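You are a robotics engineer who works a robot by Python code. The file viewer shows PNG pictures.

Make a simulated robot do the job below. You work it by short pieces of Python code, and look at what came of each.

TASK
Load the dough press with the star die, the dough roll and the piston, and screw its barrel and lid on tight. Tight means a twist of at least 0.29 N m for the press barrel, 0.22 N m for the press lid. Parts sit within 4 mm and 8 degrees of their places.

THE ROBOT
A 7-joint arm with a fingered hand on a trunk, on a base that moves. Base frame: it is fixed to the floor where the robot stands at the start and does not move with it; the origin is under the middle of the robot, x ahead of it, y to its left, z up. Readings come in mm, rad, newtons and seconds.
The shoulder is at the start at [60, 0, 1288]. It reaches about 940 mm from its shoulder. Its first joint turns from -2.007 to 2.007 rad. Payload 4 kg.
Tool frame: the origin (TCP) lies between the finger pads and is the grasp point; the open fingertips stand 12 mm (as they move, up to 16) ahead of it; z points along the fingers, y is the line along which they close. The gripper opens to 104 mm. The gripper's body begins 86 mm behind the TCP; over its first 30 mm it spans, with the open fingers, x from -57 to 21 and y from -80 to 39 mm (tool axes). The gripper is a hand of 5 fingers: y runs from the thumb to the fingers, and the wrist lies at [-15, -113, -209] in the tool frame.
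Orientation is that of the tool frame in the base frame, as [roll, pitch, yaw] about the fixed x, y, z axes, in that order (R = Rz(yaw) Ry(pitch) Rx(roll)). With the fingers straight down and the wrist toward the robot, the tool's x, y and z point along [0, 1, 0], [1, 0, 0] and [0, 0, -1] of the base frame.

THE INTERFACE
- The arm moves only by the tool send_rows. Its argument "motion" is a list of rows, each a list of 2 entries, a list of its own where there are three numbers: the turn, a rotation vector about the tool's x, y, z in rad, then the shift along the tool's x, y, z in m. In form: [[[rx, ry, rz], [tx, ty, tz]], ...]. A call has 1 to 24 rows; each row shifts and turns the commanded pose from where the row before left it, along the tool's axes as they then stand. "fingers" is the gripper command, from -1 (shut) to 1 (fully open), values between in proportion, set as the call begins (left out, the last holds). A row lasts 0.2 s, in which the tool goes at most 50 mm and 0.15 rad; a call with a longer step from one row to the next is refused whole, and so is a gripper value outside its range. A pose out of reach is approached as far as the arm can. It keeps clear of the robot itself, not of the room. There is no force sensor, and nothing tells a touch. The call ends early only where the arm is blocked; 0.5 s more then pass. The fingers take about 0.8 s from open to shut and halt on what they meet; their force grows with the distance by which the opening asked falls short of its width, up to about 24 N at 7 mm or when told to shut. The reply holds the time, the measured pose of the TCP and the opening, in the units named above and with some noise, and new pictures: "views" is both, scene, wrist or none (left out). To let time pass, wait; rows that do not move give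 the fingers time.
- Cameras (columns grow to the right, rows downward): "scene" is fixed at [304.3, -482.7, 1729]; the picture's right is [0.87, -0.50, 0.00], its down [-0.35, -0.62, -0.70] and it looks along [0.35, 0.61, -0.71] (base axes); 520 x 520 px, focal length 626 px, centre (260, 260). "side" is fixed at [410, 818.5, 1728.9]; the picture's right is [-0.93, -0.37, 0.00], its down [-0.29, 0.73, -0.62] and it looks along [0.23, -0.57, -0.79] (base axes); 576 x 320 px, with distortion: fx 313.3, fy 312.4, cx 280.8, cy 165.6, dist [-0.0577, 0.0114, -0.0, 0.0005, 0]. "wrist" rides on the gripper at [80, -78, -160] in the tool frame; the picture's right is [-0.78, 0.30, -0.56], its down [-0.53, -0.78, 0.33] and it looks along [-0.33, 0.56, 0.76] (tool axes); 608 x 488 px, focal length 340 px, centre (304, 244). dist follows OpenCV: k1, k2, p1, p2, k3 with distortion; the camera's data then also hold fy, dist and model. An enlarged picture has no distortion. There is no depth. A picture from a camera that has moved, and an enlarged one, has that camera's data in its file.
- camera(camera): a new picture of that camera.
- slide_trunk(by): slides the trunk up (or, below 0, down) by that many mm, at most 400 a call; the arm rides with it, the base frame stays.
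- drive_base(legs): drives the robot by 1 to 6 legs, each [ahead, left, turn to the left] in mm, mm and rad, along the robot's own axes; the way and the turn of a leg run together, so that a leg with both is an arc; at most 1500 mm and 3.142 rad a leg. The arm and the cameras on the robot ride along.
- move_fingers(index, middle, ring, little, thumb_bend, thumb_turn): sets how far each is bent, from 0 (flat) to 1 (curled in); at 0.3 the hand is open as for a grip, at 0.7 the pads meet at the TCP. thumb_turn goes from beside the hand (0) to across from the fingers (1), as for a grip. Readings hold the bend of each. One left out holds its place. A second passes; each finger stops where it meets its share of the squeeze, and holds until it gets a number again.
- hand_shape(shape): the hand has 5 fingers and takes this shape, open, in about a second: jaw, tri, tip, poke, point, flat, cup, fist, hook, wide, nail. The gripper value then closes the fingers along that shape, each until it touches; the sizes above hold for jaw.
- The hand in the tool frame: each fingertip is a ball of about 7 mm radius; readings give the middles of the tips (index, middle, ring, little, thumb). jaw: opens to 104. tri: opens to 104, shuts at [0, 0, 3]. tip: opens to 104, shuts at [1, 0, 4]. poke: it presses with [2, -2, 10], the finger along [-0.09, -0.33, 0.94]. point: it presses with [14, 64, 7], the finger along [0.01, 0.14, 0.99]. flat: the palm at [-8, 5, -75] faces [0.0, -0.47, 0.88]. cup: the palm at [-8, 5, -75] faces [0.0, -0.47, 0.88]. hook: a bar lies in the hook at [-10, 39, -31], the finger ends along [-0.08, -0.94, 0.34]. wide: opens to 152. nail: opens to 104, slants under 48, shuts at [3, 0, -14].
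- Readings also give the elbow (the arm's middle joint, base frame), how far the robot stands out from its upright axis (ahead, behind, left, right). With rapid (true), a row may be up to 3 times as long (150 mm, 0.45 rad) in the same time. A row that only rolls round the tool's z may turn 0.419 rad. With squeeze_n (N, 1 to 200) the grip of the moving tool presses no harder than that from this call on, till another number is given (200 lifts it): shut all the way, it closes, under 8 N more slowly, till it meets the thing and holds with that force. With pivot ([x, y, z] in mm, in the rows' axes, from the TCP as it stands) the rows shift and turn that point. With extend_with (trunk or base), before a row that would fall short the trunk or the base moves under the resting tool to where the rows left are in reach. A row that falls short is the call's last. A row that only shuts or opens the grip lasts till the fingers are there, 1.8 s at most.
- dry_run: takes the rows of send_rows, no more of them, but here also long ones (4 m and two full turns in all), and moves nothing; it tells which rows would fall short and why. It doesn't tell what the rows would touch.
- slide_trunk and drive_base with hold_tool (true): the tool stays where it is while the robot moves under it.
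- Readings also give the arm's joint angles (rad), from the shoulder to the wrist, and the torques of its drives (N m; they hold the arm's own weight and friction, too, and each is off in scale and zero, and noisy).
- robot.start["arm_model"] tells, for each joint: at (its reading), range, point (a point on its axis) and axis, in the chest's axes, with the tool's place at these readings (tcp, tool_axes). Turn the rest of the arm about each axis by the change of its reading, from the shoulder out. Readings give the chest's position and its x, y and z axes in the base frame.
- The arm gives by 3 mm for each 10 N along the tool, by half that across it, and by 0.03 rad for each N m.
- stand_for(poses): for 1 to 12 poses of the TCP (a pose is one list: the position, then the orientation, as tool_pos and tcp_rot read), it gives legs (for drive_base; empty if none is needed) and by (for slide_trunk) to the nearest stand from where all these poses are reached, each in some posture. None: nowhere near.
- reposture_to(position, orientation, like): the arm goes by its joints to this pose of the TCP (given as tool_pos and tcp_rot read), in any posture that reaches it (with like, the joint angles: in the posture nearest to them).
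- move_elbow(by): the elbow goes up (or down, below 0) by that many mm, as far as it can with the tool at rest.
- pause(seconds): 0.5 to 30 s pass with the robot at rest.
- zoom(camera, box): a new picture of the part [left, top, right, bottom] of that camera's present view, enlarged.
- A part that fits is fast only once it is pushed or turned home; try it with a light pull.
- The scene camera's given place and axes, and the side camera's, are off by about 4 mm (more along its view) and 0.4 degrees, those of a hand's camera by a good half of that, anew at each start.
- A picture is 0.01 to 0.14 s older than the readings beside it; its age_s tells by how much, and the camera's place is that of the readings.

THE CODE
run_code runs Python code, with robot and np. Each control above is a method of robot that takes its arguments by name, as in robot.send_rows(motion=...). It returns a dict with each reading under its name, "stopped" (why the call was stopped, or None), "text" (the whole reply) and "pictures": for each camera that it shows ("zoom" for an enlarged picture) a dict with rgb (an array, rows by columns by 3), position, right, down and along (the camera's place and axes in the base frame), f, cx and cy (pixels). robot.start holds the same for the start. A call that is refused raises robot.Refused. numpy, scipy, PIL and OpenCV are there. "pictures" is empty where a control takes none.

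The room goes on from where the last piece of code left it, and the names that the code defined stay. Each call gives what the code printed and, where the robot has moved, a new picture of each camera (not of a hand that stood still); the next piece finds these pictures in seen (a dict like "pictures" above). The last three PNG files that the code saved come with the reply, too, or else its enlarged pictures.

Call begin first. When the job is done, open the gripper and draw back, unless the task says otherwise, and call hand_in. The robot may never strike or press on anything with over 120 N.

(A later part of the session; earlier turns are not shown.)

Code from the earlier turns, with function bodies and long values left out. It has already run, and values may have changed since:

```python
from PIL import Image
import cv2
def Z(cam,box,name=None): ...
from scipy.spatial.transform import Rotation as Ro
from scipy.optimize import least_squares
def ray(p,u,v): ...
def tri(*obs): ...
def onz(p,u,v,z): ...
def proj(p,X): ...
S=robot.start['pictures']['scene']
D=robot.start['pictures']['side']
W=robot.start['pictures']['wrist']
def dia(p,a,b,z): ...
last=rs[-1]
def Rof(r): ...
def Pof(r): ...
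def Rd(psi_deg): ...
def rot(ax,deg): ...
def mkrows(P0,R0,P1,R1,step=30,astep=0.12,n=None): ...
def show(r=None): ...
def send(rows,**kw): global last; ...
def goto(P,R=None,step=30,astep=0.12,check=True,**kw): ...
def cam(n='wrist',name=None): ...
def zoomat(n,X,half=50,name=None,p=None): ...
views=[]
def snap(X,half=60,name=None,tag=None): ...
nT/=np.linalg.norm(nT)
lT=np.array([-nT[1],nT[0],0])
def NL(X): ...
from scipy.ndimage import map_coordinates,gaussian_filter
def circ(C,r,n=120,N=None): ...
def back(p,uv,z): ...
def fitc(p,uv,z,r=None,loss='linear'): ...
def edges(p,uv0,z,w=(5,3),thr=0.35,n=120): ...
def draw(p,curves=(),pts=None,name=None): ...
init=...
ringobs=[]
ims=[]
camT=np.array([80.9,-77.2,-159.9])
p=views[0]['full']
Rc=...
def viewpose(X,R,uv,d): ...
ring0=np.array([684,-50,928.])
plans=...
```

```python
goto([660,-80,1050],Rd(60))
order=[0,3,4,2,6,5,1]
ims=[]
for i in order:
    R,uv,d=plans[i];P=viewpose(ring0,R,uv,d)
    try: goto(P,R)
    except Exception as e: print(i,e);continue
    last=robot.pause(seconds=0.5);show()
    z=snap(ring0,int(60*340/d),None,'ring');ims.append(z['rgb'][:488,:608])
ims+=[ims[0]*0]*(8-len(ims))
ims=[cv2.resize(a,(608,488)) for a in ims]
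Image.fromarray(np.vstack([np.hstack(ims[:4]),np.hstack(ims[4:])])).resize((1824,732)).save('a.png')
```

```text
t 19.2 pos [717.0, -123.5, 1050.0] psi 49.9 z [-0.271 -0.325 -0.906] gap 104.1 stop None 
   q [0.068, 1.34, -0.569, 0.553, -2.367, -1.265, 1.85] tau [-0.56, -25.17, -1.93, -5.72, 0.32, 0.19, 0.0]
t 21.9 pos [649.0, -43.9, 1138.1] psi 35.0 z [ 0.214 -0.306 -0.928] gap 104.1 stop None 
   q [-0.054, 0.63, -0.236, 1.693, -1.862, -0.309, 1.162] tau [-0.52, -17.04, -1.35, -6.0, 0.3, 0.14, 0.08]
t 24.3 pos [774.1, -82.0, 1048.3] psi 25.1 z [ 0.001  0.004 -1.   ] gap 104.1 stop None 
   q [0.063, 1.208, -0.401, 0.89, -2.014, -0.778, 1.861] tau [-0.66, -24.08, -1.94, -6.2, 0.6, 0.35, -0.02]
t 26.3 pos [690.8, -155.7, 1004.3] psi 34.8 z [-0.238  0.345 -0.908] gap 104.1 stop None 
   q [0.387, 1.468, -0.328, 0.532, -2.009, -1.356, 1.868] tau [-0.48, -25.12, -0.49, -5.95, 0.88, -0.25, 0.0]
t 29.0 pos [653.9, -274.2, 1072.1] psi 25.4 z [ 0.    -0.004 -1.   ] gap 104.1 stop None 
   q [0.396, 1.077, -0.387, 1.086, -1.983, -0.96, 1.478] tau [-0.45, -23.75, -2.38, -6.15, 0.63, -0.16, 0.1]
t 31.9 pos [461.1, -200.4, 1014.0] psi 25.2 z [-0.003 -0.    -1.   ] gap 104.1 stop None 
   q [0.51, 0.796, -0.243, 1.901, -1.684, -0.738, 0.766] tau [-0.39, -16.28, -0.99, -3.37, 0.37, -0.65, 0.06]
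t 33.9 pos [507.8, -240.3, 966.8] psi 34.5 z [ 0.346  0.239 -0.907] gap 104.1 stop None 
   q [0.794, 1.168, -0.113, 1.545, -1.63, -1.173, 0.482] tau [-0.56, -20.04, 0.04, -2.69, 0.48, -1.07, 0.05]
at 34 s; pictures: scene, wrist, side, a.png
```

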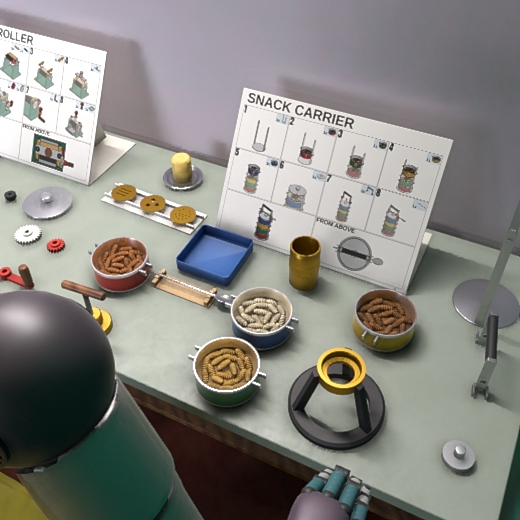

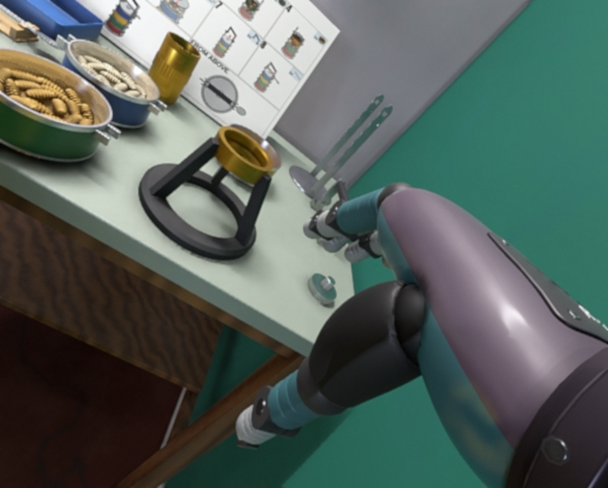

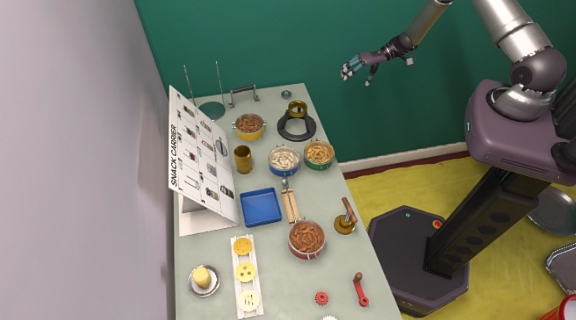

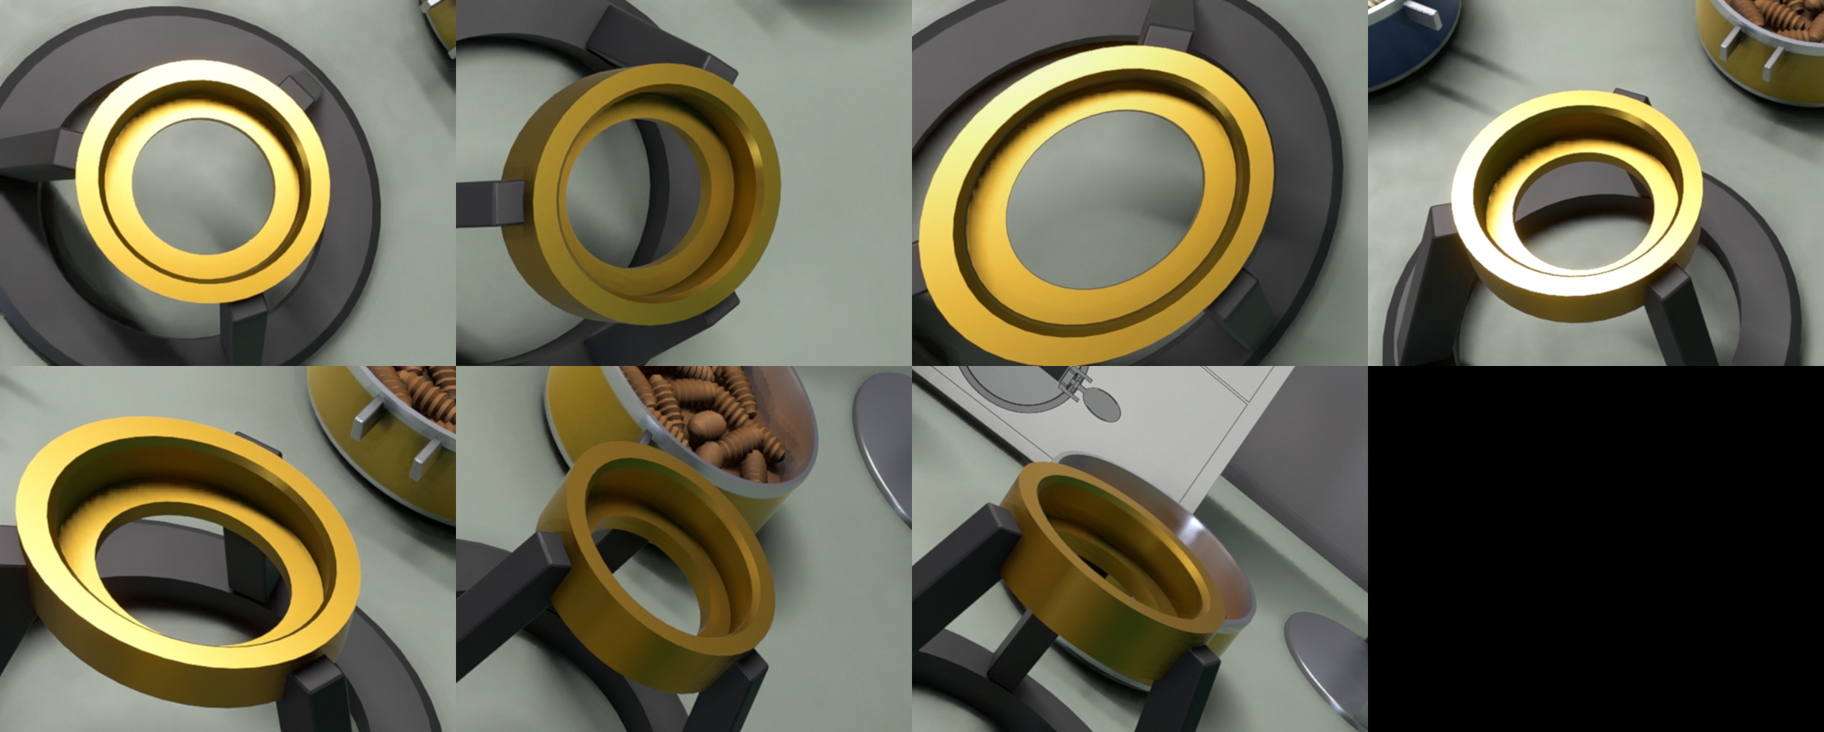

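```python
ini=[[(195,60),(330,185),(210,303),(76,175)],[(665,63),(781,180),(660,325),(533,200)],[(1140,45),(1274,170),(920,245),(1200,305),(1010,90)],[(1575,90),(1703,185),(1580,294),(1452,195)],[(140,416),(360,575),(250,660),(16,515),(100,610)],[(630,441),(775,600),(725,655),(566,500)],[(1045,461),(1224,610),(1195,642),(1020,490),(1100,588)]]
ims=[]
for k,(v,i) in enumerate(zip(views[5:],ini)):
    h,w=v['zoom']['rgb'].shape[:2]
    uv=(np.array(i,float)-[456*(k%4),366*(k//4)])*[w/456,h/366]
    pts,C,r=edges(v['zoom'],uv,922,w=(7,4,3));print(len(pts),C,r);ringobs.append((v['zoom'],pts));ims.append(cv2.resize(draw(v['zoom'],[circ(C,r)],pts),(456,366)))
ims.append(ims[0]*0)
Image.fromarray(np.vstack([np.hstack(ims[:4]),np.hstack(ims[4:])])).save('a.png')
def corr(p,c):
    q=dict(p);M=np.stack([p['right'],p['down'],p['along']],1);M=Ro.from_matrix(M).as_matrix()
    q['position']=np.array(p['position'])+M@c[:3];M2=M@Ro.from_rotvec(c[3:6]).as_matrix()
    q['right'],q['down'],q['along']=M2.T;return q
def res(a,obs):
    out=[]
    for p,pts in obs:
        X=back(corr(p,a[4:]),pts,a[2]);out.append((np.linalg.norm(X[:,:2]-a[:2],axis=1)-a[3])/np.sqrt(len(pts))*3/0.2)
    out.append(a[4:7]/2.5);out.append(a[7:10]/0.005)
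    return np.concatenate(out)
s=least_squares(res,[684,-50,928,37.5,0,0,0,0,0,0],args=(ringobs,));print(s.x[:7],np.degrees(s.x[7:]),s.cost)
print(np.sqrt(np.diag(np.linalg.inv(s.jac.T@s.jac))))
wc=s.x[4:]
for p,pts in ringobs:
    C,r,f=fitc(corr(p,wc),pts,s.x[2]);print(C,round(r,2),round(f.std(),3), p['R'].T@(p['position']-p['P']))
```

```text
120 [678.792 -49.003 922.   ] 38.199121425696575
117 [681.639 -51.705 922.   ] 37.936925184596426
112 [678.482 -48.674 922.   ] 38.20664771048456
120 [680.881 -45.432 922.   ] 38.39461038213931
120 [681.613 -42.495 922.   ] 37.92306049861616
117 [690.438 -45.875 922.   ] 38.3220500820867
115 [692.323 -40.954 922.   ] 38.60156509312692
[682.356 -48.993 929.128  36.935   0.723   1.118   4.821] [0.386 0.105 0.111] 508.91199591119425
[0.061 0.058 0.117 0.023 0.14  0.162 0.162 0.    0.    0.   ]
[682.187 -48.522 929.128] 36.84 0.071 [  80.566  -77.345 -159.088]
[682.668 -48.581 929.128] 36.74 0.054 [  80.883  -77.344 -160.627]
[682.914 -49.135 929.128] 36.86 0.067 [  81.044  -76.253 -159.615]
[682.525 -48.296 929.128] 36.9 0.079 [  81.521  -77.203 -160.12 ]
[682.831 -48.347 929.128] 36.85 0.104 [  80.798  -77.593 -160.248]
[680.904 -49.448 929.128] 36.82 0.044 [  82.011  -77.667 -157.271]
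[682.271 -49.521 929.128] 36.93 0.07 [  81.177  -79.655 -160.429]
[682.614 -48.829 929.128] 36.78 0.038 [  81.721  -80.345 -159.364]
[682.2   -49.865 929.128] 36.93 0.063 [  80.125  -78.229 -161.173]
[681.996 -48.249 929.128] 36.89 0.095 [  82.226  -77.813 -160.106]
[683.432 -49.747 929.128] 37.22 0.158 [  80.662  -78.168 -161.517]
[681.847 -49.162 929.128] 37.22 0.301 [  81.465  -78.313 -160.182]
at 34 s; pictures: a.png
```

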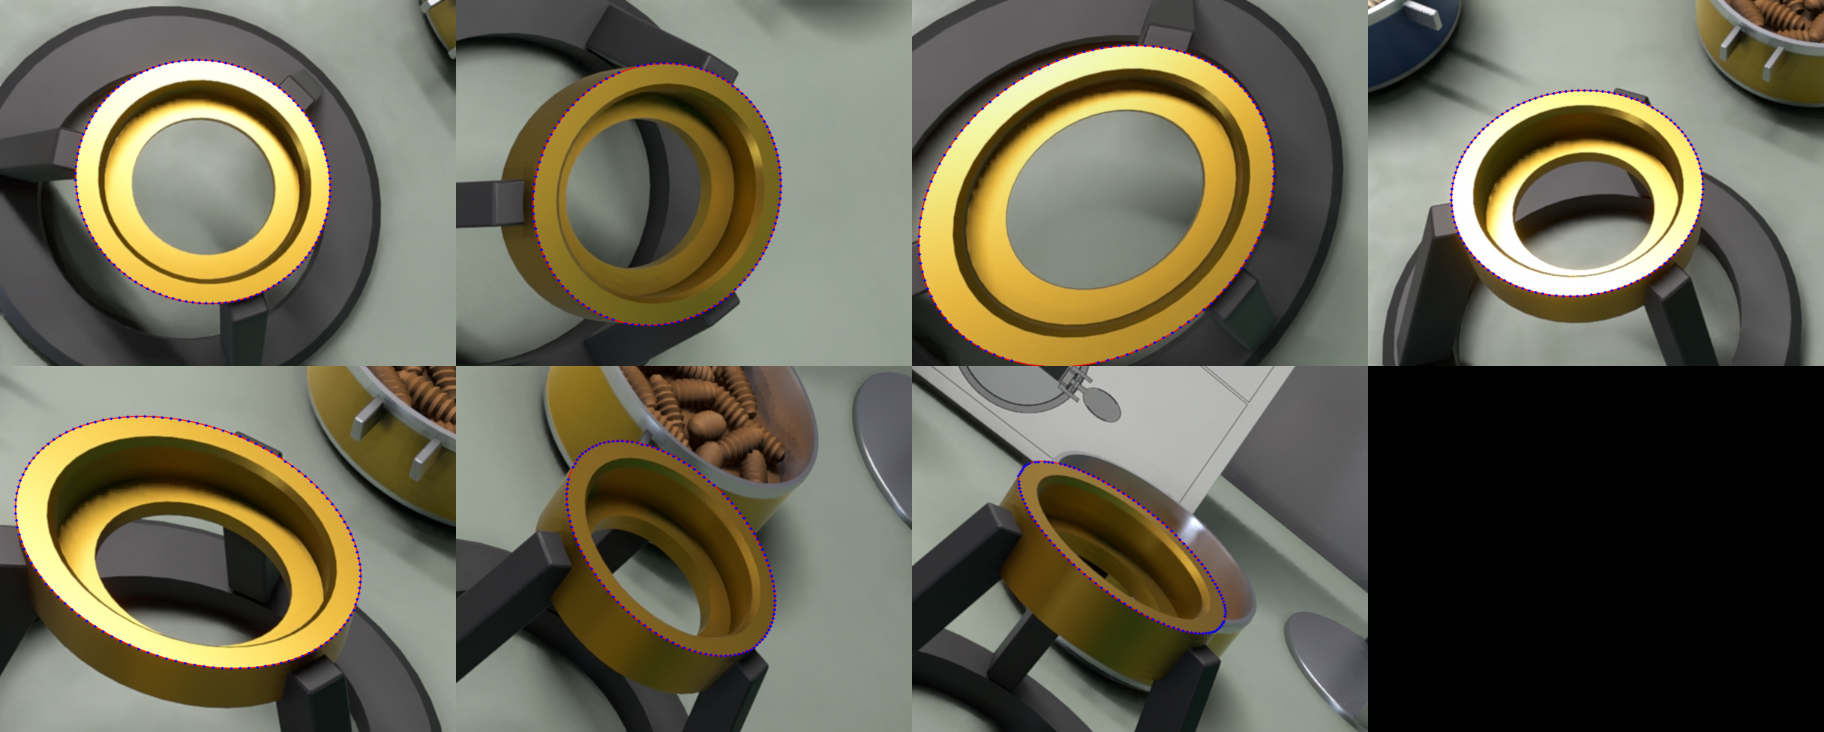

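```python
def fromtool(p):
    q=dict(p);q['position']=p['P']+p['R']@camT;q['right'],q['down'],q['along']=(p['R']@Rc).T;return q
def res2(a,obs,sig=0.6):
    out=[]
    for k,(p,pts) in enumerate(obs):
        q=corr(p,a[4:10]);q['position']=q['position']+a[11+3*k:14+3*k];q['f']=q['f']*(1+a[10])
        X=back(q,pts,a[2]);o=np.linalg.norm(X-q['position'],axis=1).mean();sn=(q['position'][2]-a[2])/o
        out.append((np.linalg.norm(X[:,:2]-a[:2],axis=1)-a[3])/np.sqrt(len(pts))*3/0.05*sn)
    out.append(a[4:7]/2.5);out.append(a[7:10]/0.005);out.append([a[10]/0.002]);out.append(a[11:]/sig)
    return np.concatenate(out)
for name,obs in [('cam',ringobs),('tool',[(fromtool(p),q) for p,q in ringobs])]:
    s=least_squares(res2,[684,-50,928,37.5]+[0]*(7+3*len(obs)),args=(obs,));print(name,s.x[:7],np.degrees(s.x[7:10]),s.x[10],s.cost)
    print(np.sqrt(np.diag(np.linalg.inv(s.jac.T@s.jac)))[:11]);print(s.x[11:].reshape(-1,3).T)
    if name=='cam': sc=s
```

```text
cam [682.105 -49.077 929.314  36.962   1.644  -0.218   2.887] [ 0.149 -0.028  0.021] 0.004061884627235799 88.60947870220012
[0.363 0.362 0.728 0.06  0.553 0.496 0.828 0.001 0.001 0.001 0.001]
[[-0.038 -0.661 -0.614 -0.212 -0.816  1.231  0.57   0.171  0.035  0.291 -0.289  0.331]
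 [-0.267 -0.368  0.107 -0.621 -0.667  0.205  0.662 -0.18   0.965 -1.181  1.107  0.237]
 [ 0.337  0.169 -0.294 -0.618 -0.178  0.408 -0.33  -0.369 -0.177  0.538 -0.074  0.586]]
tool [683.101 -48.103 930.108  37.103   2.23   -0.784   1.541] [ 0.25  -0.061  0.031] 0.0027185699866673313 92.11197601689153
[0.364 0.362 0.729 0.06  0.553 0.496 0.829 0.001 0.001 0.001 0.001]
[[ 0.218 -0.143  0.569  0.554  0.54   0.167 -0.447 -1.212  0.362  0.252 -0.521 -0.339]
 [-0.227 -0.171  0.455  0.494 -0.213 -0.462 -0.186 -0.547 -0.107 -0.2    0.561  0.602]
 [-0.618  0.706 -0.5   -0.354  0.106 -1.614  0.596 -0.684 -0.033  1.062 -0.016  1.349]]
at 34 s; pictures: none, as the robot has not moved
```

```python
wc=sc.x[4:10].copy();wf=1+sc.x[10]
def WC(p):
    q=corr(p,wc);q['f']=q['f']*wf;return q
RING=sc.x[:3].copy()
def RV(k):
    q=WC(views[k]['zoom']);q['position']=q['position']+sc.x[11+3*k:14+3*k];return q
def rad(p,uv,z,C): return np.linalg.norm(back(p,uv,z)[:,:2]-C[:2],axis=1)
p=RV(1)
print('chamfer top',rad(p,[(145,275),(290,121),(435,280),(290,430)],RING[2],RING))
print('chamfer low',rad(p,[(151,275),(423,280),(290,423)],RING[2]-1.5,RING))
for z in [916,915,914,913,912]:
    print(z,'ledge outer',rad(p,[(399,280),(270,155),(370,198)],z,RING),'hole',rad(p,[(173,285),(370,285),(270,178),(270,386)],z,RING))
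ims=[]
for k in [1,3,9,11]:
    p=RV(k);ims.append(draw(p,[circ(RING,37),circ(RING,31),circ(RING-[0,0,2],29.5),circ(RING-[0,0,15],29.5),circ(RING-[0,0,15],22)]))
ims=[cv2.resize(a,(608,488)) for a in ims]
Image.fromarray(np.vstack([np.hstack(ims[:2]),np.hstack(ims[2:])])).save('a.png')
```

```text
chamfer top [30.928 30.954 31.23  30.988]
chamfer low [29.398 29.069 29.645]
916 ledge outer [29.223 26.768 28.918] hole [21.73  22.008 21.618 21.912]
915 ledge outer [29.736 27.015 29.44 ] hole [21.427 22.481 21.839 21.84 ]
914 ledge outer [30.249 27.268 29.962] hole [21.125 22.955 22.067 21.774]
913 ledge outer [30.763 27.526 30.484] hole [20.824 23.43  22.301 21.716]
912 ledge outer [31.278 27.789 31.007] hole [20.523 23.906 22.543 21.664]
at 34 s; pictures: a.png
```

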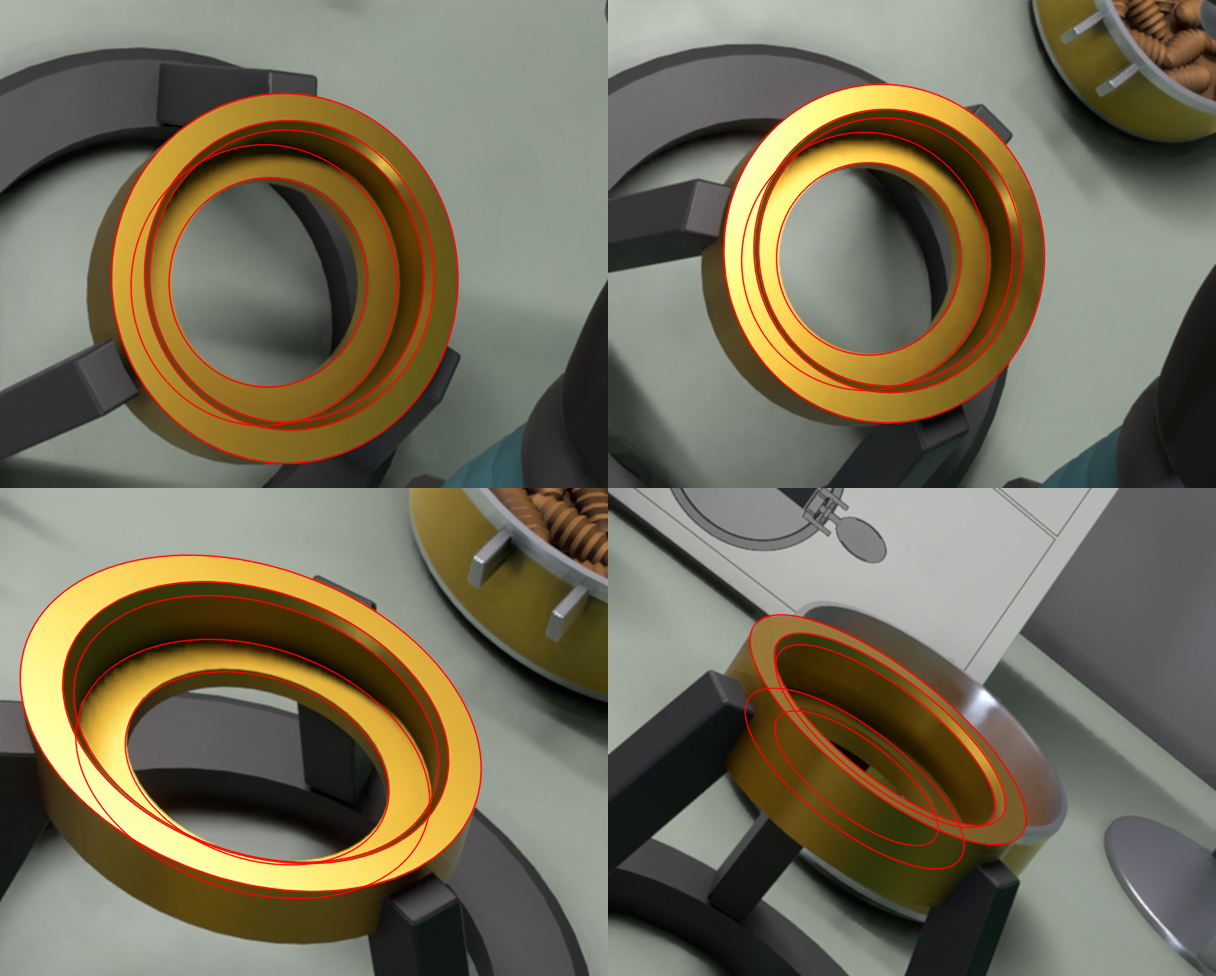

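```python
pis0=np.array([798,-220,825.]);bar0=np.array([792,215,870.])
goto([520,-200,1030],Rd(30))
pv=[];bv=[]
last=robot.pause(seconds=0.5);pv.append(snap(pis0,30,None,'pis'))
goto([730,-170,990],Rd(15));last=robot.pause(seconds=0.5);show();pv.append(snap(pis0,45,None,'pis'))
goto([700,-110,1020],Rd(-15));last=robot.pause(seconds=0.5);show();pv.append(snap(pis0,40,None,'pis'))
goto([640,20,1020],Rd(35));last=robot.pause(seconds=0.5);show();bv.append(snap(bar0,60,None,'bar'))
goto([740,170,1020],Rd(35));last=robot.pause(seconds=0.5);show();bv.append(snap(bar0,80,None,'bar'))
goto([680,230,1020],Rd(5));last=robot.pause(seconds=0.5);show();bv.append(snap(bar0,70,None,'bar'))
def grid(ims,nc=3,name='a.png'):
    ims=[(a['rgb'] if isinstance(a,dict) else a) for a in ims];out=[]
    for a in ims:
        b=np.zeros((max(488,max(x.shape[0] for x in ims)),608,3),np.uint8);b[:a.shape[0],:min(608,a.shape[1])]=a[:,:608];out.append(b)
    while len(out)%nc: out.append(out[0]*0)
    Image.fromarray(np.vstack([np.hstack(out[i:i+nc]) for i in range(0,len(out),nc)])).save(name)
grid(pv+bv)
```

```text
t 39.4 pos [729.6, -168.9, 989.3] psi 15.0 z [ 0.006 -0.    -1.   ] gap 104.1 stop None 
   q [0.176, 1.236, -0.375, 1.038, -1.857, -0.648, 1.686] tau [-0.53, -23.17, -2.21, -5.85, 0.51, 0.1, 0.04]
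t 41.5 pos [700.7, -110.1, 1020.4] psi -15.2 z [-0.002  0.    -1.   ] gap 104.1 stop None 
   q [-0.162, 1.068, -0.545, 1.391, -1.829, -0.3, 2.243] tau [-0.31, -20.35, -4.12, -5.32, 0.17, 0.51, 0.03]
t 45.0 pos [638.6, 19.8, 1018.8] psi 34.8 z [ 0.002  0.    -1.   ] gap 104.1 stop None 
   q [0.03, 0.927, -0.124, 1.55, -1.801, -0.508, 1.285] tau [-0.69, -21.06, -1.06, -4.97, 0.33, -0.34, 0.12]
t 48.0 pos [739.1, 170.9, 1020.2] psi 35.4 z [-0.003  0.004 -1.   ] gap 104.1 stop None 
   q [-0.326, 1.169, -0.347, 1.056, -2.004, -0.572, 1.927] tau [-0.45, -23.42, -2.24, -6.28, 0.43, 0.31, 0.03]
t 50.2 pos [680.7, 229.4, 1019.5] psi 4.9 z [ 0.001 -0.003 -1.   ] gap 104.1 stop None 
   q [-0.798, 1.147, -0.702, 1.337, -2.009, -0.323, 2.695] tau [-0.35, -20.65, -5.13, -4.68, 0.1, 0.86, -0.01]
at 50 s; pictures: scene, wrist, side, a.png
```

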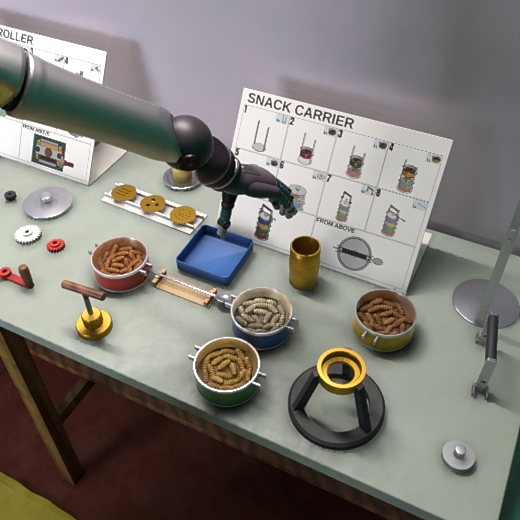

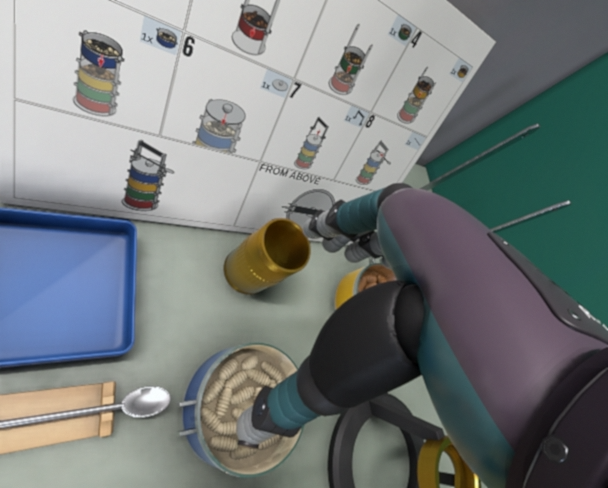

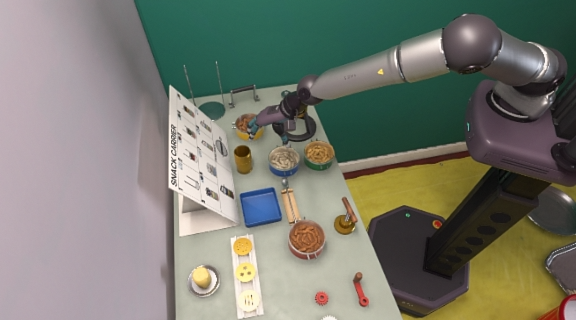

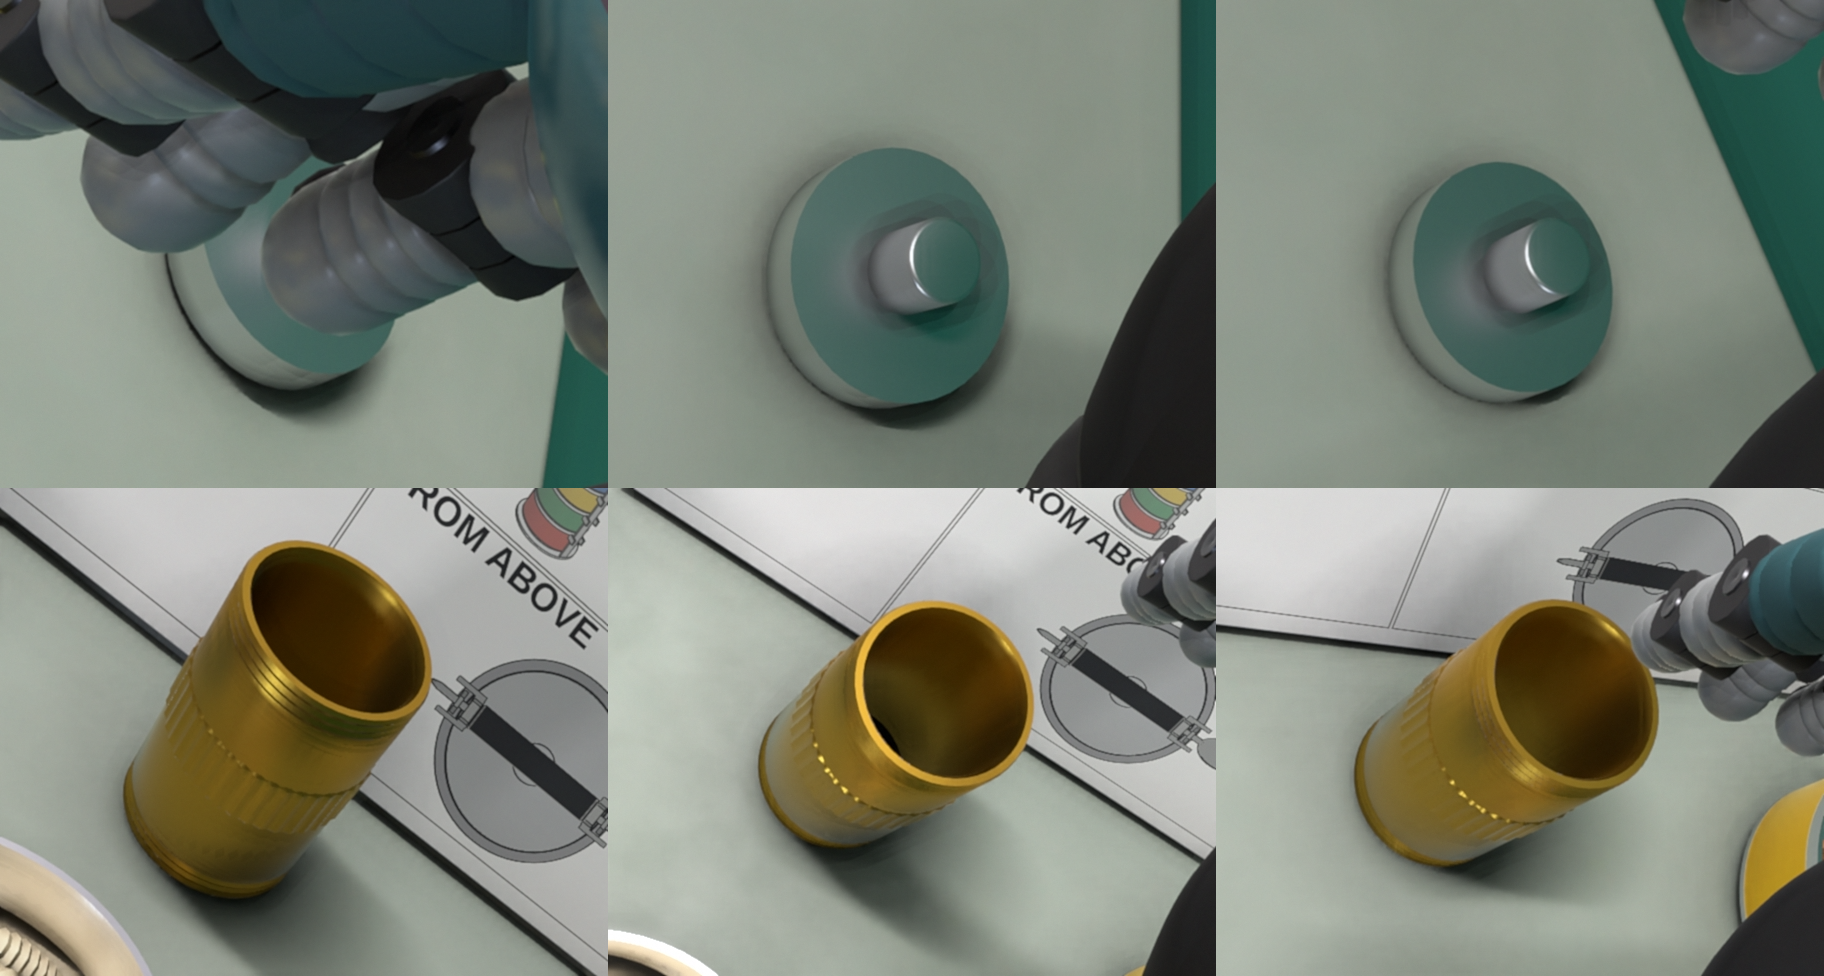

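```python
def multi(obs,C0,r0,rfix=None):
    def f(a):
        o=[]
        for p,pts in obs:
            X=back(p,pts,a[2]);o.append((np.linalg.norm(X[:,:2]-a[:2],axis=1)-(rfix or a[3]))/np.sqrt(len(pts)))
        return np.concatenate(o+[[1e-4*(a[3]-r0)]])
    s=least_squares(f,[*C0,r0]);print('fit',s.x,[np.r_[fitc(p,q,s.x[2])[0][:2],fitc(p,q,s.x[2])[1]] for p,q in obs]);return s.x
P1,P2=WC(pv[1]),WC(pv[2]);B=[WC(b) for b in bv]
po=[(P1,edges(P1,[(285,148),(401,280),(295,403),(183,265)],826)[0]),(P2,edges(P2,[(280,162),(396,290),(315,391),(197,260)],826)[0])]
PIS=multi(po,pis0,25)
bo=[(B[0],edges(B[0],[(295,53),(431,180),(380,233),(242,105)],905,w=(3,2))[0]),(B[1],edges(B[1],[(325,113),(425,215),(345,298),(246,195)],905,w=(3,2))[0]),(B[2],edges(B[2],[(350,112),(442,225),(365,301),(270,195)],905,w=(3,2))[0])]
BAR=multi(bo,[792,215,905],29)
print('inner',rad(B[1],[(256,195),(418,215),(345,290),(325,121)],BAR[2],BAR))
for z in [822,820,818,816,814]:
    print(z,'barrel bottom',rad(B[0],[(124,310),(235,410),(160,372)],z,BAR),rad(B[1],[(150,275),(235,359),(175,330)],z,BAR),'piston bottom',rad(P1,[(160,275),(200,372),(270,407)],z,PIS))
for z in [838,840,842,844,846]: print(z,'knob',rad(P1,[(301,260),(372,262),(335,217),(340,306)],z,PIS))
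ims=[draw(p,[circ(PIS[:3],PIS[3])],q) for p,q in po]+[draw(p,[circ(BAR[:3],BAR[3])],q) for p,q in bo]
grid(ims)
```

```text
fit [ 794.127 -221.825  824.9     24.503] [array([ 795.252, -222.154,   24.544]), array([ 792.985, -221.468,   24.424])]
fit [789.137 218.627 911.959  28.379] [array([787.732, 219.085,  28.218]), array([789.497, 219.002,  28.406]), array([790.008, 217.947,  28.441])]
inner [25.623 25.874 25.526 26.295]
822 barrel bottom [31.421 31.203 31.01 ] [29.706 28.699 28.188] piston bottom [26.89  25.789 24.54 ]
820 barrel bottom [30.574 29.965 29.452] [29.166 28.341 27.464] piston bottom [25.915 24.909 24.223]
818 barrel bottom [29.797 28.767 27.899] [28.636 28.    26.74 ] piston bottom [24.943 24.043 23.955]
816 barrel bottom [29.096 27.614 26.352] [28.117 27.679 26.016] piston bottom [23.976 23.192 23.739]
814 barrel bottom [28.475 26.51  24.812] [27.608 27.377 25.292] piston bottom [23.014 22.358 23.574]
838 knob [ 5.48  10.472  9.626  7.936]
840 knob [6.595 9.179 9.002 7.867]
842 knob [7.739 7.893 8.526 7.996]
844 knob [8.902 6.617 8.222 8.313]
846 knob [10.077  5.359  8.111  8.799]
at 50 s; pictures: a.png
```

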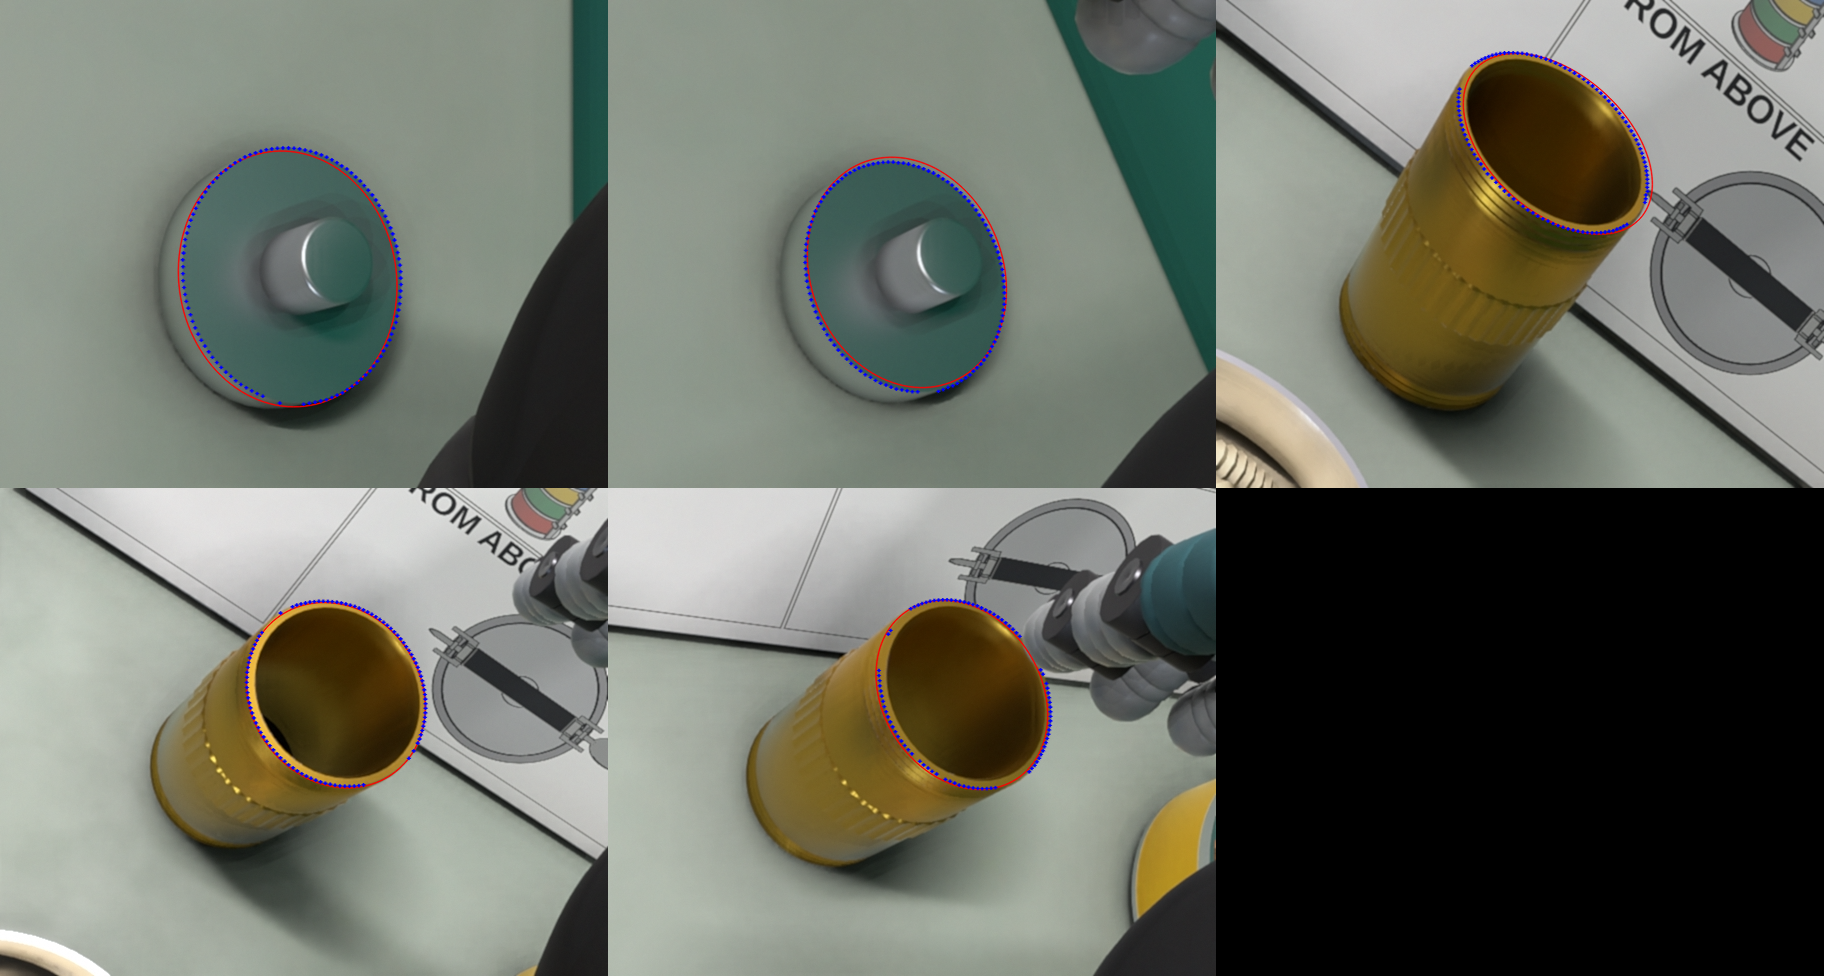

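```python
print('leg',NL(onz(S,72,482,0)),NL(onz(S,25,358,700)))
def pose(P,R): return list(map(float,P))+list(map(float,Ro.from_matrix(R).as_euler('xyz')))
poses=[pose([620,568,830],Rd(35)),pose([725,632,860],Rd(40)),pose([725,632,1000],Rd(40)),pose([682,-49,1100],Rd(0)),pose([682,-49,935],Rd(0)),pose([397,308,850],Rd(35)),pose([794,-222,835],Rd(0)),pose([789,219,890],Rd(35))]
print(robot.stand_for(poses=poses))
AM=robot.start['arm_model']
def fk(q):
    T=np.eye(4);pts=[]
    for i in range(7):
        a=np.array(AM['axis'][i]);a=a/np.linalg.norm(a);pt=np.array(AM['point'][i]);pts.append(T[:3,:3]@pt+T[:3,3])
        M=np.eye(4);M[:3,:3]=Ro.from_rotvec(a*(q[i]-AM['at'][i])).as_matrix();M[:3,3]=pt-M[:3,:3]@pt;T=T@M
    return T[:3,:3]@np.array(AM['tcp'])+T[:3,3],T[:3,:3]@np.array(AM['tool_axes']).T,np.array(pts)
def fkb(st):
    P,R,pts=fk(st['joint angles']);A=np.array(st['chest axes']).T;c=np.array(st['chest position']);return A@P+c,A@R,pts@A.T+c
for v in views:
    P,R,_=fkb(v['state']);p=v['zoom'];print(P-p['P'],p['position']-p['R']@camT-p['P'],np.degrees(Ro.from_matrix(R@p['R'].T).as_rotvec()))
```

```text
leg [476.587 268.391  -0.   ] [443.567 174.773 700.   ]
{'stopped': None, 'text': 'legs: [[375.0, 75.0, 0.0], [0.0, 0.0, 0.262]]\nby: 100.0', 'legs': [[375.0, 75.0, 0.0], [0.0, 0.0, 0.262]], 'by': 100.0, 'pictures': {}}
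[ 0.476 -0.522 -2.914] [-0.053 -0.362 -0.811] [-0.039  0.07   0.016]
[ 1.099 -0.045 -0.013] [-0.136 -0.054  0.727] [-0.137 -0.077  0.006]
[ 0.81  -0.319 -2.693] [ 0.892 -0.351 -0.282] [ 0.027  0.093 -0.033]
[ 1.017  0.651 -1.461] [-0.508  0.354  0.225] [ 0.063 -0.085  0.003]
[ 0.817  0.    -1.517] [ 0.134 -0.384  0.348] [ 0.086 -0.039 -0.09 ]
[ 1.057 -0.617 -2.741] [-1.836 -0.463 -2.185] [-0.114 -0.059  0.077]
[ 0.395  0.049 -1.123] [-2.271 -1.036  0.389] [-0.098 -0.123  0.093]
[-0.801 -0.007 -1.18 ] [-3.196 -0.589 -0.541] [ 0.018 -0.183  0.094]
[ 0.304 -0.781 -0.669] [-0.141 -1.603  0.83 ] [0.015 0.068 0.042]
[-1.14   0.845 -1.579] [-1.122  0.936  0.202] [ 0.039 -0.033  0.058]
[ 0.054  0.106 -1.307] [-0.77  -0.626  1.62 ] [-0.095  0.086  0.013]
[ 0.927  1.025 -0.771] [-1.25  -0.174 -0.212] [ 0.133 -0.137  0.122]
[-0.416  0.803 -1.058] [-2.683  0.502 -0.122] [-0.064 -0.172  0.024]
[ 0.226  0.189 -2.671] [-0.023 -0.7   -1.004] [-0.049  0.01   0.035]
[-0.753 -0.18  -2.223] [-2.207  1.229 -1.123] [-0.068 -0.141  0.026]
[-0.99   0.39  -4.206] [-1.218 -0.067 -1.596] [0.164 0.159 0.059]
[-0.257 -0.076 -2.368] [ 0.258  0.913 -0.248] [-0.125  0.043 -0.086]
[-1.492  0.466 -1.057] [-1.46   0.394 -0.211] [-0.049 -0.135  0.103]
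at 50 s; pictures: scene, wrist, side
```

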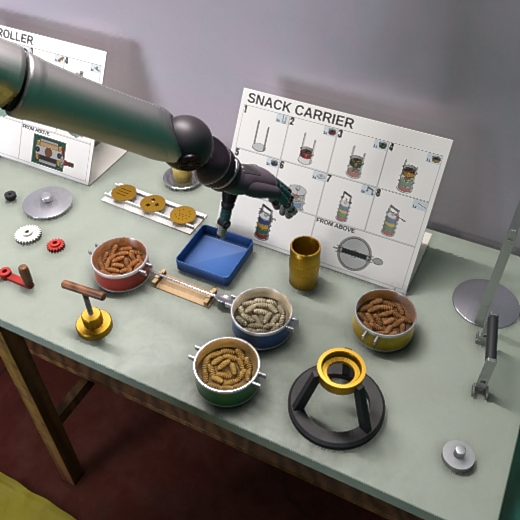

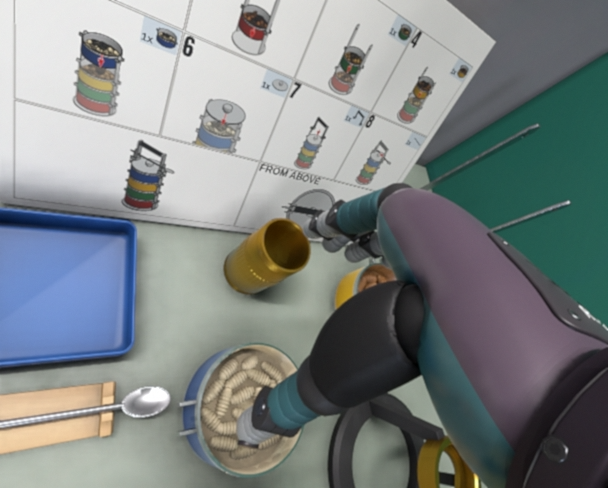

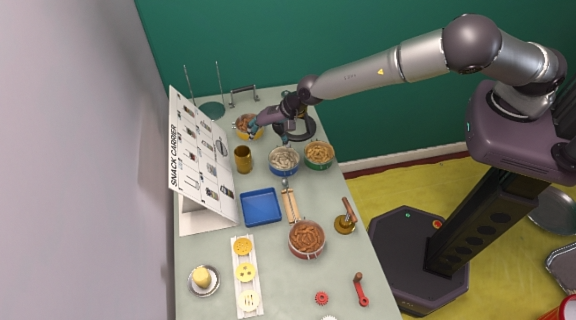

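```python
goto([480,30,1110],Rd(10));show()
last=robot.drive_base(legs=[[0,0,0.602],[170,-40,0]]);print(last['text'])
```

```text
t 52.8 pos [479.9, 27.9, 1112.2] psi 10.0 z [-0.002  0.004 -1.   ] gap 104.1 stop None 
   q [0.51, 0.412, 0.546, 2.217, -2.423, 0.091, 2.161] tau [-0.15, -11.21, 1.08, -4.36, 0.05, 0.46, 0.0]
time_s: 56.2
tool_pos: [539.8, 364.1, 1112.4]
tcp_rot: [-3.139, 0.001, 2.355]
finger_gap: 104.1
shape: jaw
bend: [0.3, 0.3, 0.3, 0.3, 0.3, 0.97]
fingertips: [[6.5, 57.9, 3.0], [-10.7, 58.9, 4.3], [-27.6, 58.6, -0.1], [-42.9, 57.4, -19.4], [0.4, -58.5, 2.6]]
joint angles: [0.489, 0.405, 0.525, 2.215, -2.412, 0.087, 2.155]
joint torques: [-0.72, -10.97, 1.08, -4.17, 0.02, 0.6, -0.01]
elbow: [349.6, 116.5, 1613.3]
trunk travel left (down, up): [-868.0, 122.0]
robot x, y, heading: [163.1, 70.2, 0.616]
stands out: [559.0, 276.0, 276.0, 276.0]
chest position: [163.0, 67.5, 1290.2]
chest axes: [[0.8192, 0.5736, -0.0006], [-0.5736, 0.8192, -0.0003], [0.0004, 0.0006, 1.0]]
at 56 s; pictures: scene, wrist, side
```

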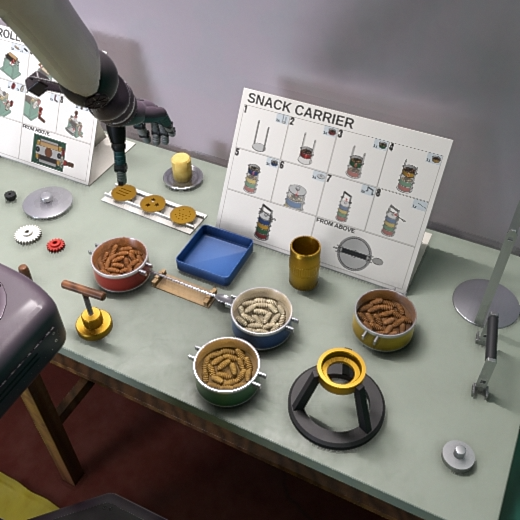

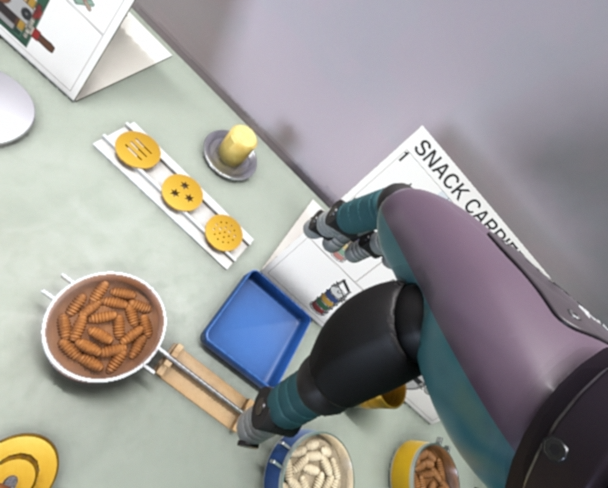

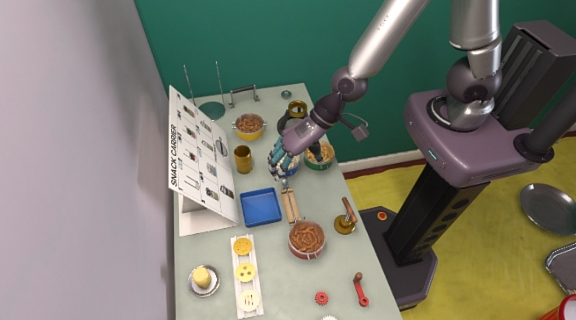

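```python
die0=np.array([620,572,828.]);dou0=np.array([725,638,850.])
dv=[];uv_=[]
dv.append(snap(die0,35,None,'die'));uv_.append(snap(dou0,40,None,'dough'))
goto([560,480,980],Rd(35));last=robot.pause(seconds=0.5);show();dv.append(snap(die0,50,None,'die'));uv_.append(snap(dou0,50,None,'dough'))
goto([625,572,930],Rd(35));last=robot.pause(seconds=0.5);show();dv.append(snap(die0,60,None,'die'));uv_.append(snap(dou0,65,None,'dough'))
grid(dv+uv_)
```

```text
t 59.3 pos [559.7, 483.0, 980.3] psi 35.2 z [-0.001 -0.003 -1.   ] gap 104.1 stop None 
   q [0.115, 0.939, 0.44, 1.876, -2.244, 0.482, 2.204] tau [-0.39, -17.39, 2.36, -3.03, -0.32, 0.55, 0.05]
t 61.5 pos [625.2, 570.4, 928.6] psi 35.0 z [ 0.002  0.002 -1.   ] gap 104.1 stop None 
   q [-0.07, 1.176, 0.288, 1.414, -1.895, 0.335, 1.892] tau [-0.25, -21.04, 1.7, -4.11, -0.34, 0.34, 0.08]
at 61 s; pictures: scene, wrist, side, a.png
```

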